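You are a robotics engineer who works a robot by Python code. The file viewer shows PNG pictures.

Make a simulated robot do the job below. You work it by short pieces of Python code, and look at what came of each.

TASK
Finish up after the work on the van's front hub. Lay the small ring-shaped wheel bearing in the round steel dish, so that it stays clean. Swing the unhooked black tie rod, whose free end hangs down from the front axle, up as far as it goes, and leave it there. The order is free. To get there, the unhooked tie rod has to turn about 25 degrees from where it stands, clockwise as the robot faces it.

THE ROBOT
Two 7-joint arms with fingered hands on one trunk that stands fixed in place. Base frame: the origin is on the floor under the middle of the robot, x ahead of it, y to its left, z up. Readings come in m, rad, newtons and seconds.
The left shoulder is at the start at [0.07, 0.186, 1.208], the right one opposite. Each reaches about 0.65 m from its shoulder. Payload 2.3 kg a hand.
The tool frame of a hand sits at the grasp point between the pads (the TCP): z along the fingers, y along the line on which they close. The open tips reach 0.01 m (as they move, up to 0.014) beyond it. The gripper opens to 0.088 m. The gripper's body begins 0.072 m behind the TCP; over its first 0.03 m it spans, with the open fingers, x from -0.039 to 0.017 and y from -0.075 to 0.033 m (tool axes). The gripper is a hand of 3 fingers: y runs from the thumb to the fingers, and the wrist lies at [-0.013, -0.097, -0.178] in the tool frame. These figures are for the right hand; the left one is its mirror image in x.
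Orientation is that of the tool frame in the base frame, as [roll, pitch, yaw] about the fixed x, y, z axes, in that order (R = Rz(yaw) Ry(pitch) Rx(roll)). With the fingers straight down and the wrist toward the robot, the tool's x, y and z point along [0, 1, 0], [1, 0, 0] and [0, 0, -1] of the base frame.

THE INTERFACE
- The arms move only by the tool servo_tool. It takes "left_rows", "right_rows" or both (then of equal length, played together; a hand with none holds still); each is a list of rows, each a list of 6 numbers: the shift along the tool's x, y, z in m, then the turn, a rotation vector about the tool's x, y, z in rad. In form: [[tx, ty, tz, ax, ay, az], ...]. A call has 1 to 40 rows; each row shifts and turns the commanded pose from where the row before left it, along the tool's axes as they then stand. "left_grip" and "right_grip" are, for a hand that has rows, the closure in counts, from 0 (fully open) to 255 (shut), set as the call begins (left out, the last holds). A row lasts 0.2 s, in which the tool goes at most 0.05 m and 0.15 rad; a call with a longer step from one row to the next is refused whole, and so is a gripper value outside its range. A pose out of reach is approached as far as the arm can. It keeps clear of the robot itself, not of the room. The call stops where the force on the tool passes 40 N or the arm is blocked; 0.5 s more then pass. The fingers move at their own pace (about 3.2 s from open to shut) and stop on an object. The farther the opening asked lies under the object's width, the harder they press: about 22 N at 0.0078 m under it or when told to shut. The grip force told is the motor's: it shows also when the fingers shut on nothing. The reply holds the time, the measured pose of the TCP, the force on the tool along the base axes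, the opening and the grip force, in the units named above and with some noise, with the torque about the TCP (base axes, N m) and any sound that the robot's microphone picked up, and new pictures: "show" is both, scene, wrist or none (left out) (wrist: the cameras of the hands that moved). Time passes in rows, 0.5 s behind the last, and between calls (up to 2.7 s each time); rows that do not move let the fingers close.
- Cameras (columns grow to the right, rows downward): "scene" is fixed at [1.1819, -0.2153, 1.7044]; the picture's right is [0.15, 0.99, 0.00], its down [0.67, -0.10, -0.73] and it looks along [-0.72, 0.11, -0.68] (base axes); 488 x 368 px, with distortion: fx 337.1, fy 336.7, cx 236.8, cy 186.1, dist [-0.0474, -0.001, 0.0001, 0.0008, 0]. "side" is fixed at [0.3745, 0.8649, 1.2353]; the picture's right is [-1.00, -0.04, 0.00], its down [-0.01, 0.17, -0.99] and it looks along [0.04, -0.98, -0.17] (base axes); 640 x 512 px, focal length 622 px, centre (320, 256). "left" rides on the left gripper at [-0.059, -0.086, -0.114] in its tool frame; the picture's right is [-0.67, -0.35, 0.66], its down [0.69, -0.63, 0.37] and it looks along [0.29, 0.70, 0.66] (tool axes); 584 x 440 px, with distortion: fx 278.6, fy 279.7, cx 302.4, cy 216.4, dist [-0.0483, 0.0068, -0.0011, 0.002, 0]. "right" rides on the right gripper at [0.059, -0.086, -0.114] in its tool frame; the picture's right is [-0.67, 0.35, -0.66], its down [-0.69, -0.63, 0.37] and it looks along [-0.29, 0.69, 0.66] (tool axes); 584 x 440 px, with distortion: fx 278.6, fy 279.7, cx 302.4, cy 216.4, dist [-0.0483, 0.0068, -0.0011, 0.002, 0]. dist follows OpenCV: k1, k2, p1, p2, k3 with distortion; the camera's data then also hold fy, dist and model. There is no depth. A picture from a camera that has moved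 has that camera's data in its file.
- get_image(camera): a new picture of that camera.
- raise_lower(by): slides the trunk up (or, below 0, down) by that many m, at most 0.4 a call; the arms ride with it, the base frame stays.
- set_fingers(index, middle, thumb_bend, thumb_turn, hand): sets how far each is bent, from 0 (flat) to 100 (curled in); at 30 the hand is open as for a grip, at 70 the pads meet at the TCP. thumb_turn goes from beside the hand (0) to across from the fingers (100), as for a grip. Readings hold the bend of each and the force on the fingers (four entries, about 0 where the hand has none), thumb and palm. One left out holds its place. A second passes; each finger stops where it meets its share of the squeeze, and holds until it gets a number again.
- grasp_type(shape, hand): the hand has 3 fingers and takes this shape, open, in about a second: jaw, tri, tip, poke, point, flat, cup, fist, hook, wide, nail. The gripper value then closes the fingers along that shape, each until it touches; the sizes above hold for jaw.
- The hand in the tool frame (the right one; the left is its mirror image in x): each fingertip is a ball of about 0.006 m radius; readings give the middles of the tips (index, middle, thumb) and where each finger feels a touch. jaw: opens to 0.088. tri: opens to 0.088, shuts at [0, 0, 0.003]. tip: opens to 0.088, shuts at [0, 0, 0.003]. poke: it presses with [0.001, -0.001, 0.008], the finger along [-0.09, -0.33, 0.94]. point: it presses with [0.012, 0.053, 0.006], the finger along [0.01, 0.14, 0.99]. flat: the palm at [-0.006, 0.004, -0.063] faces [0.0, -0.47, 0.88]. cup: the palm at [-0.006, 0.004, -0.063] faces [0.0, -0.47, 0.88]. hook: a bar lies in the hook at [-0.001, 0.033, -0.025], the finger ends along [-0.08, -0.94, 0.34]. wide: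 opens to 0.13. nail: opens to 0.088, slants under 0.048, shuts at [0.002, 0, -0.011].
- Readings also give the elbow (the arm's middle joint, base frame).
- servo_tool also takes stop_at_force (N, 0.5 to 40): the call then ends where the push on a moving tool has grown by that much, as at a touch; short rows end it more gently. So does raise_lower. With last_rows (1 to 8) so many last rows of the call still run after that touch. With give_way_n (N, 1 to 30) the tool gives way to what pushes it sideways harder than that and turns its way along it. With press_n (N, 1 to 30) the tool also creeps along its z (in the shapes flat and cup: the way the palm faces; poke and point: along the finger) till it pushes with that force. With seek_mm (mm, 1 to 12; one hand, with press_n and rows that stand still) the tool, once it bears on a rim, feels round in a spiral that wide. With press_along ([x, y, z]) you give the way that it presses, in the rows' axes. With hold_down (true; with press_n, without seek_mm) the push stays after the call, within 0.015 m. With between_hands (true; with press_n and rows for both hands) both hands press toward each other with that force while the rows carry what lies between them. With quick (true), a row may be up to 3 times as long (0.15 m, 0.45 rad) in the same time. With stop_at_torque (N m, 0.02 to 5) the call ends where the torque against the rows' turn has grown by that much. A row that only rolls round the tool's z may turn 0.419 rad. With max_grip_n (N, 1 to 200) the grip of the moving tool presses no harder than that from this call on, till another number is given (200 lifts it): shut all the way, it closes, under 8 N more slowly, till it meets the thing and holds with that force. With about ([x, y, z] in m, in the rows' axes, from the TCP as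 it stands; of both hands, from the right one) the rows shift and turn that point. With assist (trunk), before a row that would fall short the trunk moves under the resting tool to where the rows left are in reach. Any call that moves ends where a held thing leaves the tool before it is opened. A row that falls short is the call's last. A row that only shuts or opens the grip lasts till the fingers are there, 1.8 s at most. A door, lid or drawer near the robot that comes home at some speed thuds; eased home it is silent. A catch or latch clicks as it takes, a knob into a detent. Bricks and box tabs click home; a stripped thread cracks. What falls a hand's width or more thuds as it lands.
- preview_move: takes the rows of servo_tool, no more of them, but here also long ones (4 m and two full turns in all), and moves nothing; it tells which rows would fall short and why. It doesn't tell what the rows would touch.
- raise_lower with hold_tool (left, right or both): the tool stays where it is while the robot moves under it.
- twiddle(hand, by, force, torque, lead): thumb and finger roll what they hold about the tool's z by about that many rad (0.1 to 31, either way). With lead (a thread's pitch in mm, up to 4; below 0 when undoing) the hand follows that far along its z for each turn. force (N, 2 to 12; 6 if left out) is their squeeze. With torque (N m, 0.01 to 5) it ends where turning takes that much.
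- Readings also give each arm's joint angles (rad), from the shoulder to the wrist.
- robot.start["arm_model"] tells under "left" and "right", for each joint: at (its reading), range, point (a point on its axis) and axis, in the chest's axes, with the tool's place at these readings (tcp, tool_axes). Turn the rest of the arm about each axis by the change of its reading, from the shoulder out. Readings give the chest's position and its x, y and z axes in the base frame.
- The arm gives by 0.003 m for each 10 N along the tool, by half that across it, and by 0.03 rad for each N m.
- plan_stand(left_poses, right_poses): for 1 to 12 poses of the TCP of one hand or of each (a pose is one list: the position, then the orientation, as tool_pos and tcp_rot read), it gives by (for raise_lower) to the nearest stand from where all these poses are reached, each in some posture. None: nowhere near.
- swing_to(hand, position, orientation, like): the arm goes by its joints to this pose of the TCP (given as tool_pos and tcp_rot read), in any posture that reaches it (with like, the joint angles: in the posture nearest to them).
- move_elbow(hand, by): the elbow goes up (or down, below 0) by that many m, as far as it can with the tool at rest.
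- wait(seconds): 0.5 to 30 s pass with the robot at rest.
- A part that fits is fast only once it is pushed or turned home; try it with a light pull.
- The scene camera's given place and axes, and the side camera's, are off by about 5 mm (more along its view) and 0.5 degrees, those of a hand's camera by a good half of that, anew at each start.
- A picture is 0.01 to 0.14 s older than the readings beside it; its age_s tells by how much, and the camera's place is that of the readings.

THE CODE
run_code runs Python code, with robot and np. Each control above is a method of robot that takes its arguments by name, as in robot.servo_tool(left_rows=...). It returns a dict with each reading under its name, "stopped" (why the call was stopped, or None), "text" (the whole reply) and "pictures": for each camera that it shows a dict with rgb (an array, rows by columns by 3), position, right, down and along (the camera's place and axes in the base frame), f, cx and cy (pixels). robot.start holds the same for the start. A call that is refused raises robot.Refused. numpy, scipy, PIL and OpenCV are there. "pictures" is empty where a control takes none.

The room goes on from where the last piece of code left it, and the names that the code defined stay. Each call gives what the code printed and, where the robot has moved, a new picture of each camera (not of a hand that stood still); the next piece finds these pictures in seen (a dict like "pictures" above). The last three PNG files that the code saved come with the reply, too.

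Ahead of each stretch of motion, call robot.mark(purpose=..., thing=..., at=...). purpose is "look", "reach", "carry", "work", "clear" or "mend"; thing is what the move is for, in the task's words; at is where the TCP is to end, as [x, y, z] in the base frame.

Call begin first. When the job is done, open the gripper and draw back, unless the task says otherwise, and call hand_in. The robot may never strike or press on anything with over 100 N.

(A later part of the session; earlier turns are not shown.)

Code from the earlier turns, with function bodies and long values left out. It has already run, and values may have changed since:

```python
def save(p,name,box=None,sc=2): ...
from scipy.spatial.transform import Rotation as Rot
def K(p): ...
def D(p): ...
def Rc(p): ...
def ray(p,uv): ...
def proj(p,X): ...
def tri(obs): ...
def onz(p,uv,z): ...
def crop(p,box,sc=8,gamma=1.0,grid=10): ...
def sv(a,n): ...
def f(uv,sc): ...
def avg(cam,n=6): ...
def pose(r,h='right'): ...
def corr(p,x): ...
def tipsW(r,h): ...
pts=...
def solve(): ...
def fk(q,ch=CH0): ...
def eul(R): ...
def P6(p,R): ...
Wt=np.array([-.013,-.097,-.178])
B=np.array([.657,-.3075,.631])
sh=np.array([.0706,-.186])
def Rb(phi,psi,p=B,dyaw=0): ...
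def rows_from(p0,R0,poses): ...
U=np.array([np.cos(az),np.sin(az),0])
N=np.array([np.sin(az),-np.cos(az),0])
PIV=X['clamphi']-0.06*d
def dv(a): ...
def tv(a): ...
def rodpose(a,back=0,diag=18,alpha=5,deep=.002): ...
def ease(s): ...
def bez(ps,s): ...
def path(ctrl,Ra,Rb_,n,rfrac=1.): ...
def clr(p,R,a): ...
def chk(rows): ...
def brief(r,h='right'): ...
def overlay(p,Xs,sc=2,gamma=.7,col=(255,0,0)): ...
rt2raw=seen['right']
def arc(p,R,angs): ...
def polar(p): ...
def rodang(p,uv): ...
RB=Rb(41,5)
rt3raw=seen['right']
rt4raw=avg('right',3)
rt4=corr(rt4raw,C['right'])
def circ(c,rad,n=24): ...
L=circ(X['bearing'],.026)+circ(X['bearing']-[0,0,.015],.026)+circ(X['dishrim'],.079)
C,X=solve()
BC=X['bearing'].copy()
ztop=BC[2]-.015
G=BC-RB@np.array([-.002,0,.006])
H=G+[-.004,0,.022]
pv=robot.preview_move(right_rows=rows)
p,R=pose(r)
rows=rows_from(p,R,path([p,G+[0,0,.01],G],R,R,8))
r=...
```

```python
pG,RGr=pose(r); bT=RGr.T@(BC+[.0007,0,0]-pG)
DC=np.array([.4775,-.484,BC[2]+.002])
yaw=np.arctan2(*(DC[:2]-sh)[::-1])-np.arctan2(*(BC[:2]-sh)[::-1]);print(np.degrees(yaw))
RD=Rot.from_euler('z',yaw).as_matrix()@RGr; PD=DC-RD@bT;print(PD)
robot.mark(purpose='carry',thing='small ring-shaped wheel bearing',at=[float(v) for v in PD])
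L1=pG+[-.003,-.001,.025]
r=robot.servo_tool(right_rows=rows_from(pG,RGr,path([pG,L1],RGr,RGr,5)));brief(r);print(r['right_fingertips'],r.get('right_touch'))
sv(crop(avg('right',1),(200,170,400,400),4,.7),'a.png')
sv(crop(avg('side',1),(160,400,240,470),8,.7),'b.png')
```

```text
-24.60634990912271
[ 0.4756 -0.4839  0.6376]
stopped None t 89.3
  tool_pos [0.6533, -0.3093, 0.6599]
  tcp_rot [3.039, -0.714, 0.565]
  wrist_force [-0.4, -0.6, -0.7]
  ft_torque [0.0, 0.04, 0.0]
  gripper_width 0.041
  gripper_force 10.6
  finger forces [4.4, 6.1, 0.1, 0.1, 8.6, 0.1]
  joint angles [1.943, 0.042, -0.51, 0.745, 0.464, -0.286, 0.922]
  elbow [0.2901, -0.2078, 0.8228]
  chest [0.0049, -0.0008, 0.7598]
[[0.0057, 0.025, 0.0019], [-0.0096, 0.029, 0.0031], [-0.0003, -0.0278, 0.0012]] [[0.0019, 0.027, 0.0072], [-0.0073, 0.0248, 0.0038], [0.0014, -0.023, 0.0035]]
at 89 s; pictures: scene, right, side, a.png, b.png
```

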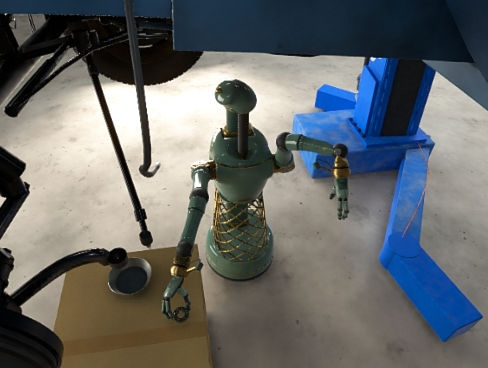

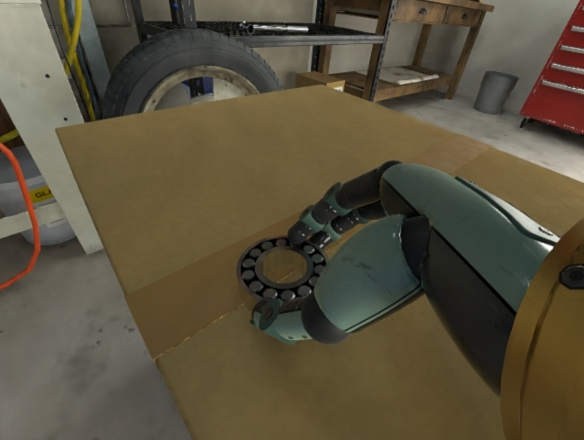

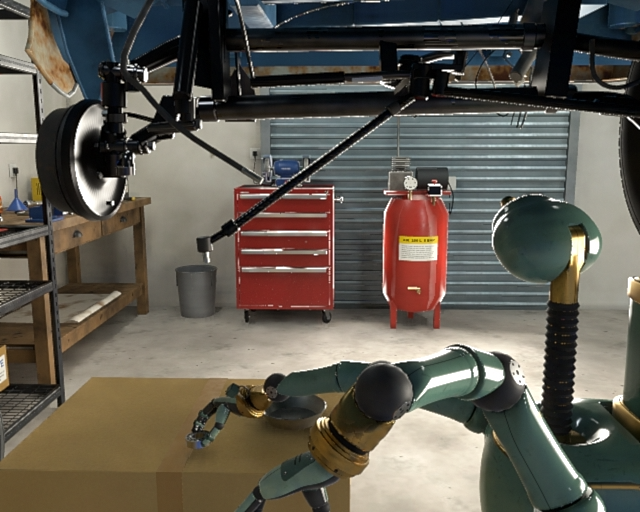

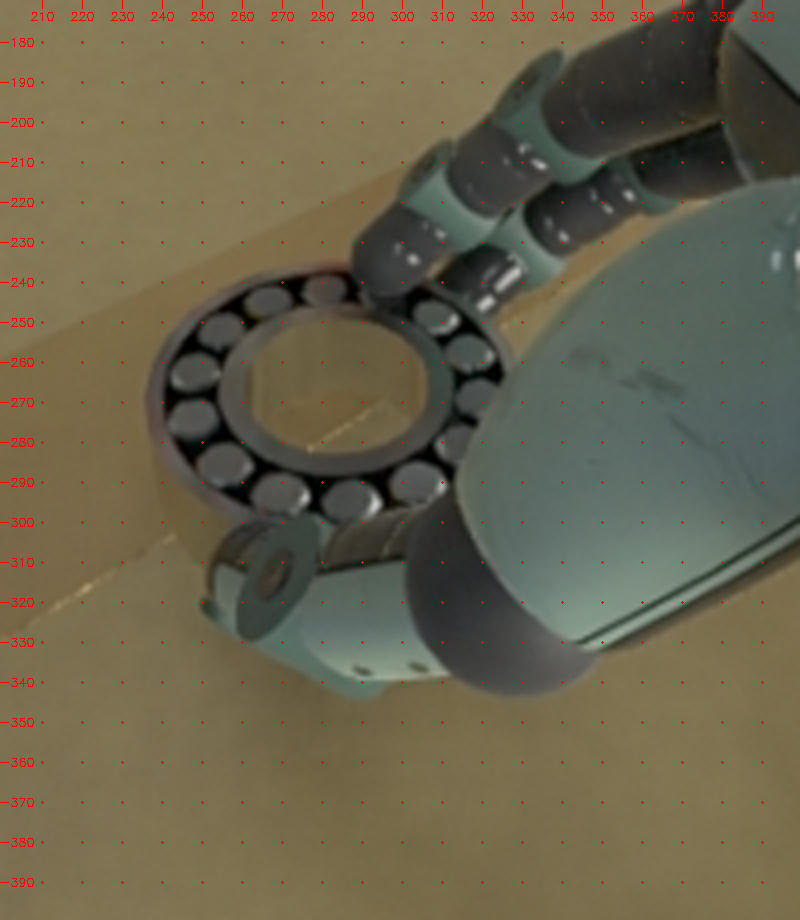

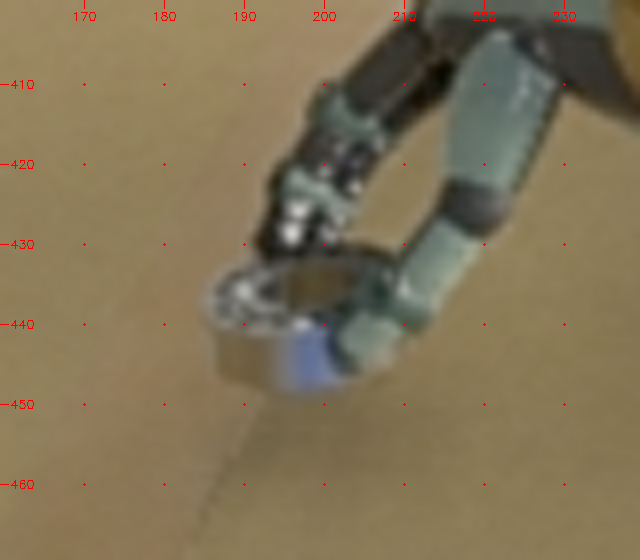

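```python
k=RD@np.array([-.024,.05,-.03]);k[2]=0;PD2=PD-.004*k/np.linalg.norm(k)
p,R=pose(r);E=PD2+[0,0,.016]
ps=path([p,p+[-.04,-.03,.05],E+[.01,.01,.085],E],R,RD,20)
for a,b in ps[1::2]: print(a,np.linalg.norm(a[:2]-DC[:2]).round(3))
rows=rows_from(p,R,ps);print(chk(rows))
pv=robot.preview_move(right_rows=rows);print(pv['text'])
ok=all(a[2]>.68 for a,b in ps if .035<np.linalg.norm(a[:2]-DC[:2])<.15)
print(ok)
if ok and 'every row is in reach' in pv['text']:
    r=robot.servo_tool(right_rows=rows);brief(r);print(E)
    sv(crop(avg('scene',2),(90,225,180,305),9,.7),'a.png')
    sv(crop(avg('side',2),(240,350,360,440),8,.7),'b.png')
```

```text
[ 0.6497 -0.3121  0.664 ] 0.243
[ 0.6383 -0.3217  0.6747] 0.228
[ 0.6174 -0.3407  0.6884] 0.2
[ 0.588  -0.3689  0.7008] 0.16
[ 0.5543 -0.4024  0.7074] 0.112
[ 0.5225 -0.4346  0.7051] 0.067
[ 0.4984 -0.4594  0.6937] 0.032
[ 0.4844 -0.4738  0.6765] 0.012
[ 0.4789 -0.4794  0.6605] 0.005
[ 0.4778 -0.4806  0.6536] 0.003
(20, np.float64(0.0242), np.float64(0.032))
every row is in reach
right fingertips at the last pose, as now bent (base frame): [[0.485, -0.504, 0.659], [0.475, -0.51, 0.65], [0.477, -0.453, 0.651]]
True
stopped None t 94.4
  tool_pos [0.4782, -0.48, 0.6561]
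  tcp_rot [3.027, -0.711, 0.152]
  wrist_force [-0.7, -0.4, -0.3]
  ft_torque [-0.04, -0.02, 0.0]
  gripper_width 0.0398
  gripper_force 9.8
  finger forces [3.5, 6.2, 0.0, 0.1, 8.4, 0.1]
  joint angles [2.456, 0.33, -0.56, 1.641, 0.374, 0.23, 0.738]
  elbow [0.2181, -0.2699, 0.9134]
  chest [0.0043, -0.0011, 0.7589]
[ 0.4778 -0.4806  0.6536]
at 94 s; pictures: scene, right, side, a.png, b.png
```

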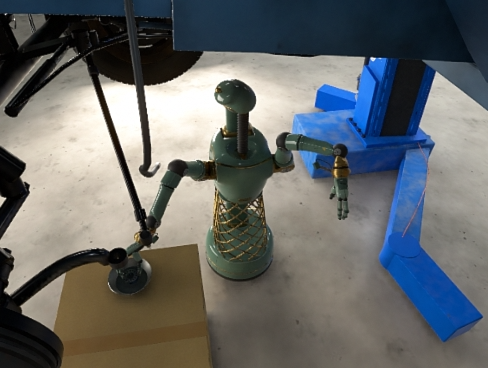

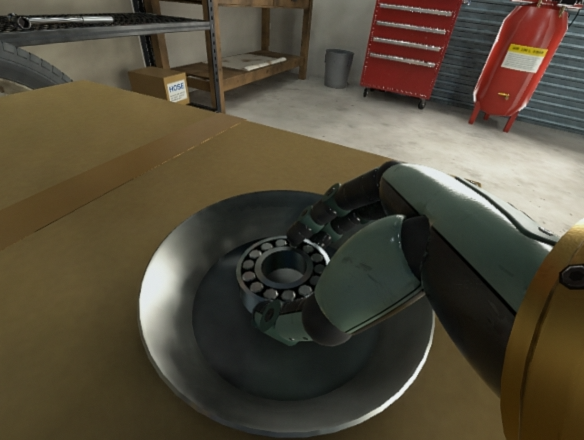

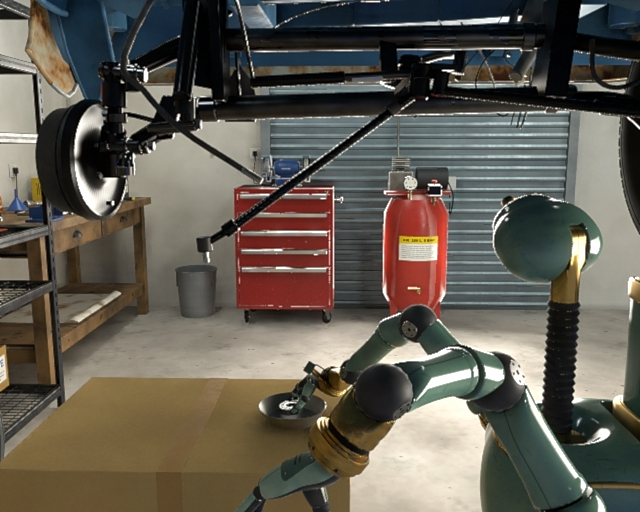

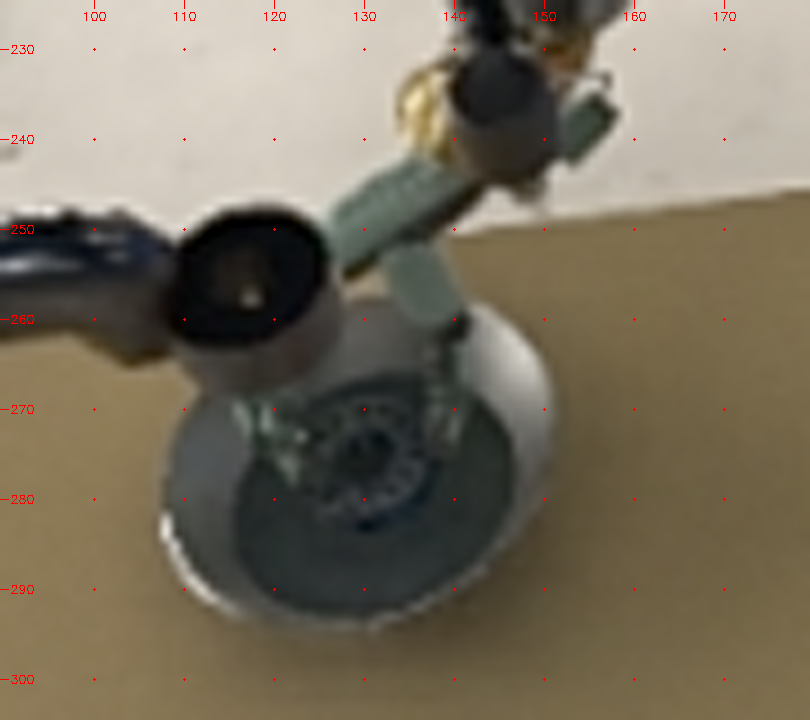

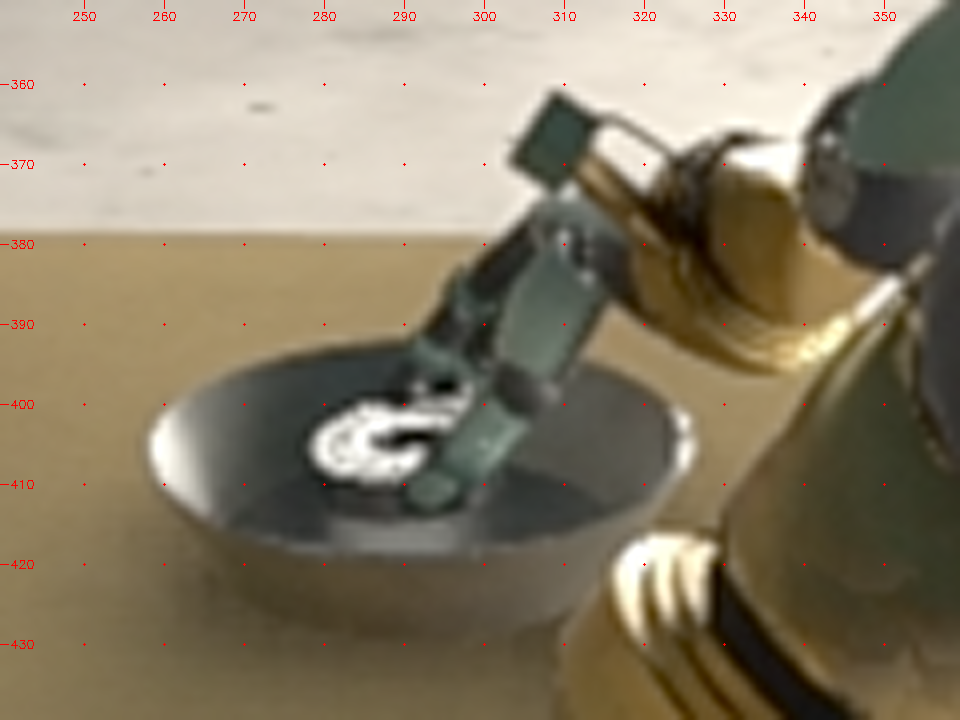

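```python
p,R=pose(r)
zs=np.cumsum([.004,.004,.003,.002]+[.0012]*9)
r=robot.servo_tool(right_rows=rows_from(p,R,[(p-[0,0,z],R) for z in zs]),stop_at_force=3);brief(r)
print([l for l in r['text'].split('\n') if not l.startswith(('left','right'))])
sv(crop(avg('right',2),(130,160,450,440),3,.6),'a.png')
```

```text
stopped stopped in row 9 (right hand): the force on the tool changed by as much as was asked; the commanded pose now lies on the row's line, as far along as the tool got t 96.6
  tool_pos [0.4779, -0.4799, 0.6405]
  tcp_rot [3.026, -0.713, 0.155]
  wrist_force [0.4, -0.5, 0.2]
  ft_torque [-0.05, -0.03, -0.03]
  gripper_width 0.0398
  gripper_force 9.7
  finger forces [5.1, 6.2, 0.0, 0.0, 8.7, 0.1]
  joint angles [2.423, 0.367, -0.532, 1.644, 0.36, 0.281, 0.74]
  elbow [0.2244, -0.2791, 0.904]
  chest [0.0039, -0.0008, 0.7589]
['clock: 96.6', 'trunk travel left (down, up): [-0.317, 0.523]', 'chest position: [0.0039, -0.0008, 0.7589]', 'chest axes: [[1.0, 0.0, -0.0043], [0.0, 1.0, 0.0013], [0.0043, -0.0013, 1.0]]', "stopped in row 9 (right hand): the force on the tool changed by as much as was asked; the commanded pose now lies on the row's line, as far along as the tool got"]
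at 97 s; pictures: scene, right, side, a.png
```

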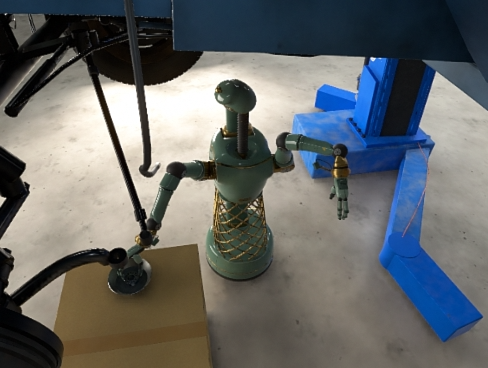

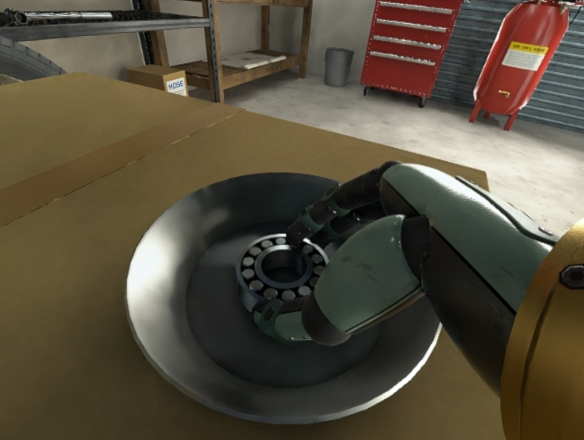

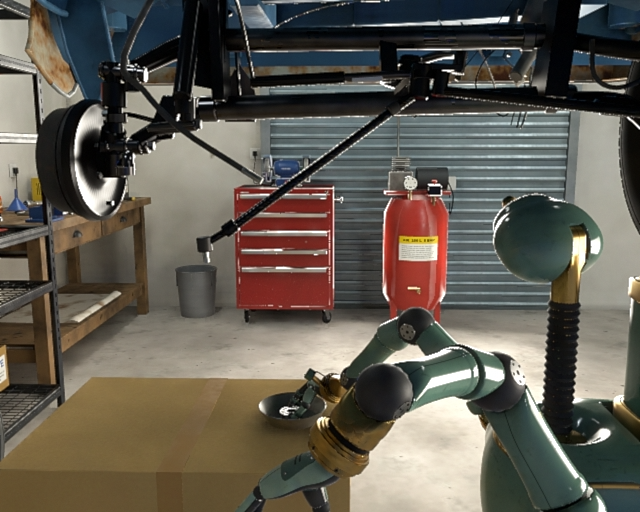

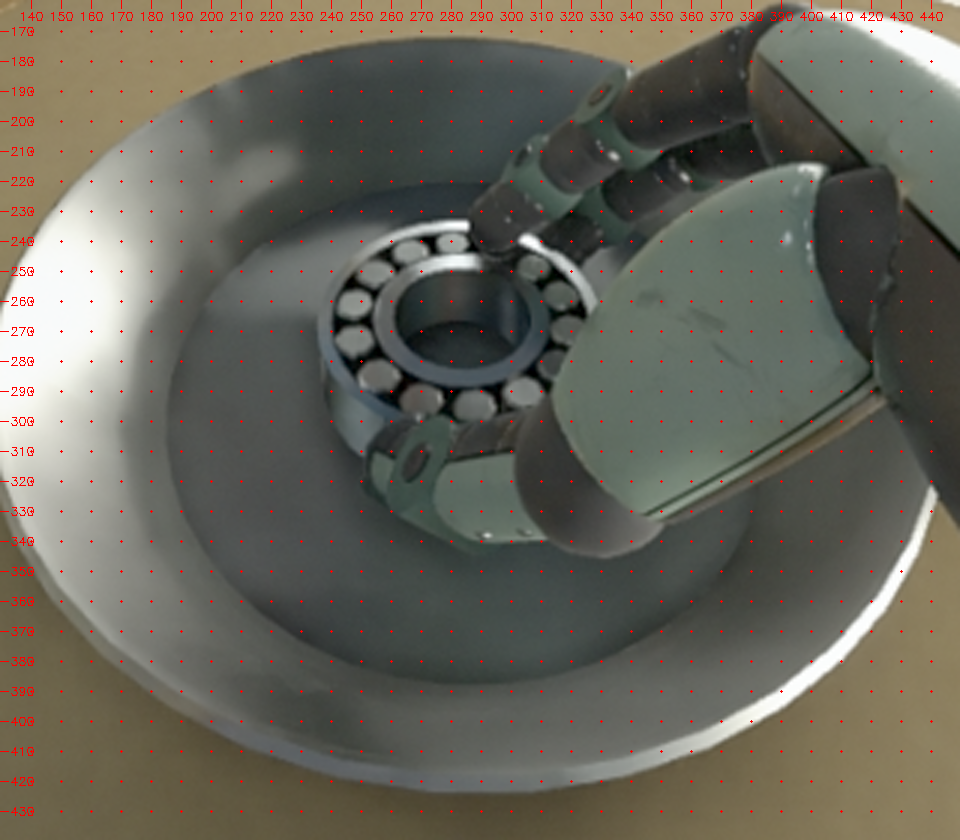

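```python
F=np.array([.42,-.42,.77])
robot.mark(purpose='clear',thing='small ring-shaped wheel bearing',at=[float(v) for v in F])
r=robot.servo_tool(right_rows=[[0]*6],right_grip=62);brief(r)
if r['right_gripper_width']>.06 and max(r['right_finger forces'])<1:
    p,R=pose(r)
    r=robot.servo_tool(right_rows=rows_from(p,R,path([p,p+[0,0,.08],F],R,R,9)),right_grip=0);brief(r)
s3=corr(avg('side',3),C['side']);c3=corr(avg('scene',3),C['scene'])
sv(np.hstack([crop(c3,(95,225,175,305),8,.6),crop(s3,(250,365,330,445),8,.6)]),'a.png')
sv(crop(s3,(180,60,440,280),4,.7),'b.png')
sv(overlay(corr(avg('right',2),C['right']),circ(X['dishrim'],.079),2),'c.png')
```

```text
stopped None t 97.8
  tool_pos [0.4769, -0.4797, 0.6403]
  tcp_rot [3.026, -0.713, 0.155]
  wrist_force [0.0, 0.3, -0.8]
  ft_torque [0.02, 0.01, -0.01]
  gripper_width 0.0652
  gripper_force 0.0
  finger forces [0.0, 0.0, 0.0, 0.1, 0.0, 0.0]
  joint angles [2.421, 0.365, -0.531, 1.644, 0.361, 0.283, 0.74]
  elbow [0.2238, -0.2761, 0.9013]
  chest [0.004, -0.001, 0.7589]
stopped None t 100.0
  tool_pos [0.4186, -0.4198, 0.7699]
  tcp_rot [3.023, -0.714, 0.155]
  wrist_force [-0.3, 0.0, -0.1]
  ft_torque [0.0, -0.01, 0.03]
  gripper_width 0.0807
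  gripper_force 0.1
  finger forces [0.1, 0.1, 0.0, 0.0, 0.0, 0.0]
  joint angles [2.88, -0.077, -0.716, 1.967, 0.428, -0.044, 0.733]
  elbow [0.1455, -0.1839, 0.9784]
  chest [0.0038, 0.0004, 0.76]
at 106 s; pictures: scene, right, side, a.png, b.png, c.png
```

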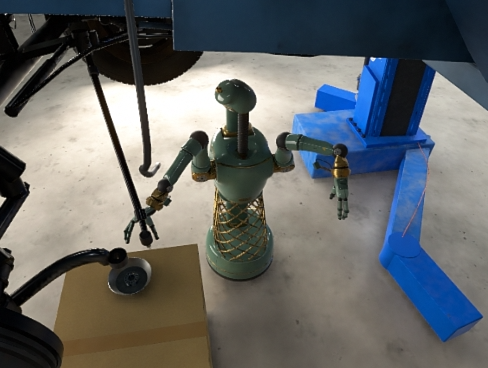

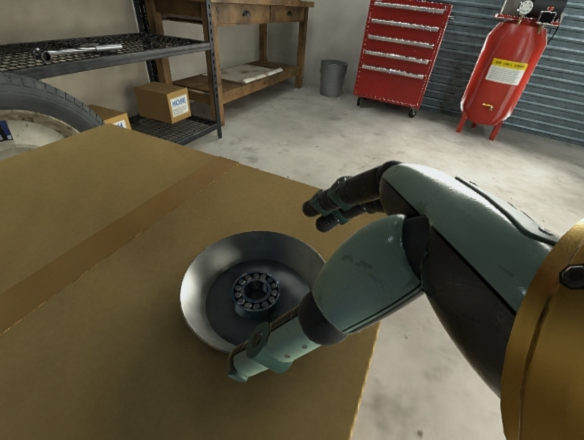

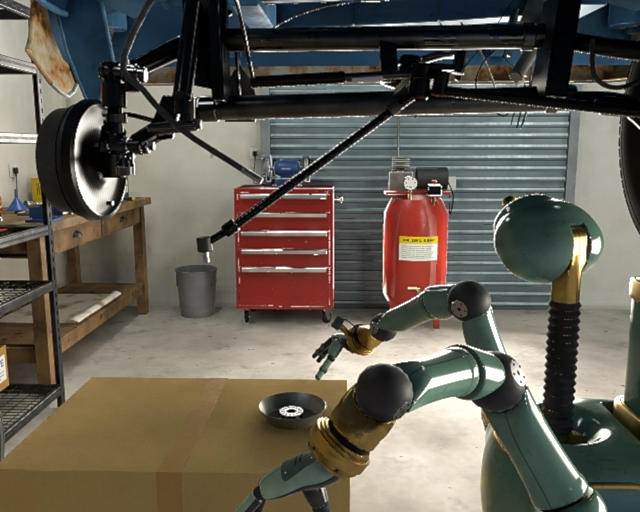

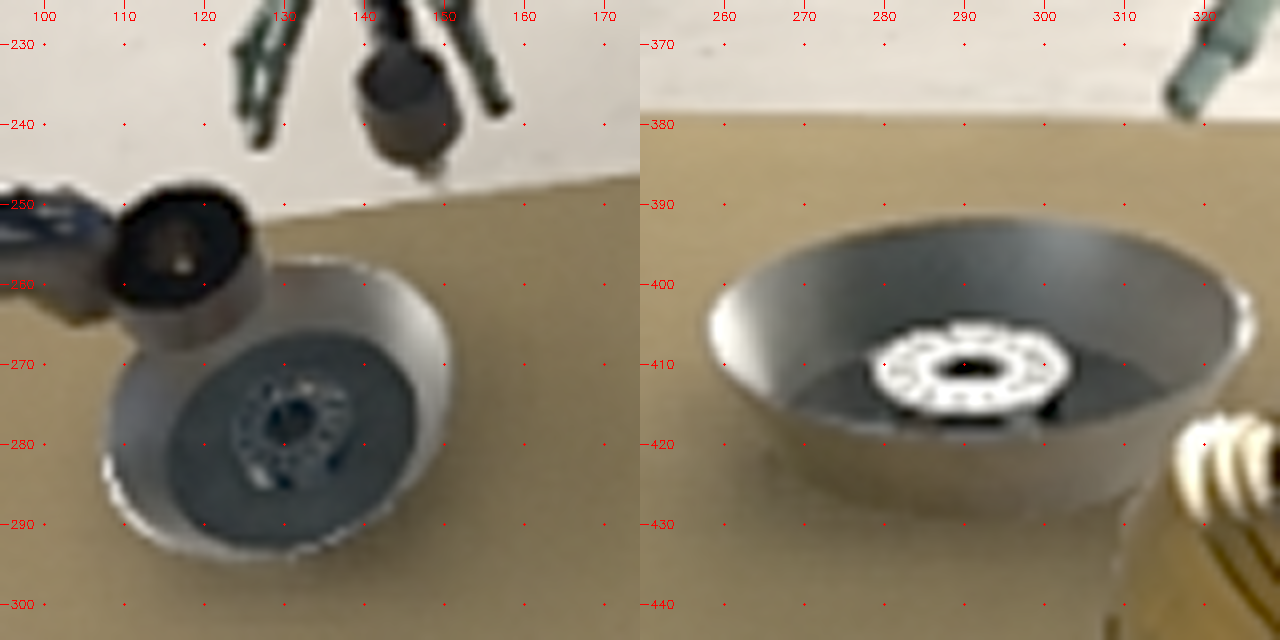

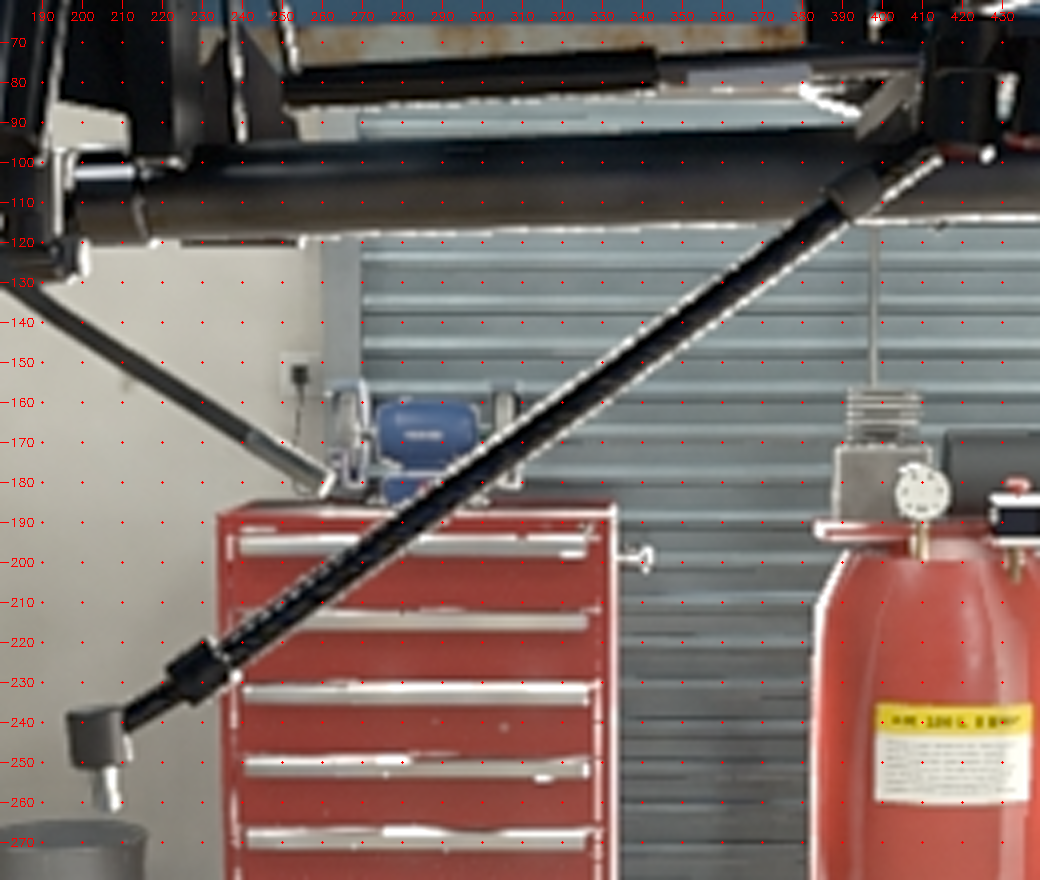

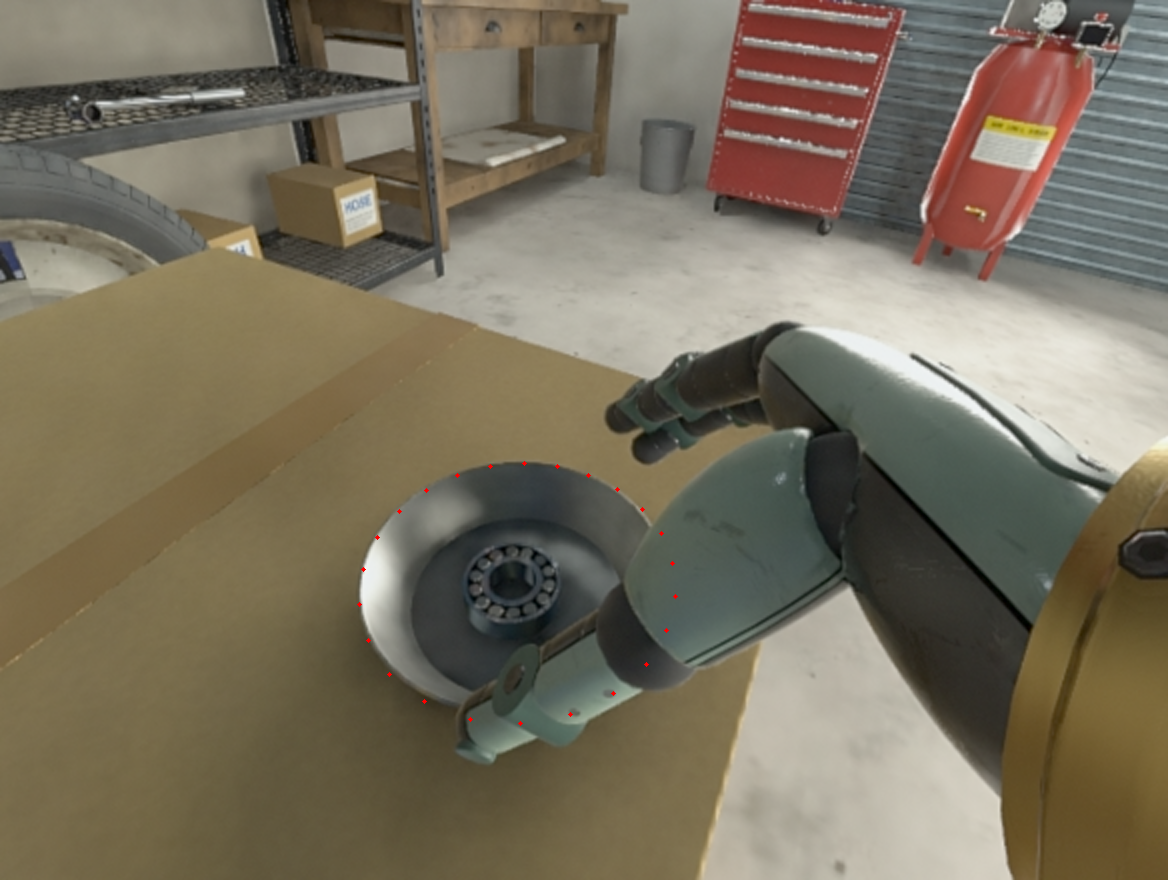

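```python
def onpl(p,uv):
    o,dd=ray(p,uv);return o+dd*((PIV-o)@N)/(dd@N)
def ang(a,b): v=onpl(s3,b)-onpl(s3,a);return np.degrees(np.arctan2(v@U,-v[2]))
a0=ang((399.7,115),(286.3,314));a1=ang((393.5,107.5),(204,244));print(a0,a1,a1-a0)
```

```text
30.519165175117998 55.4058808248343 24.8867156497163
at 106 s; pictures: none, as the robot has not moved
```

Request:
hand_in()

```text
Handed in.
```

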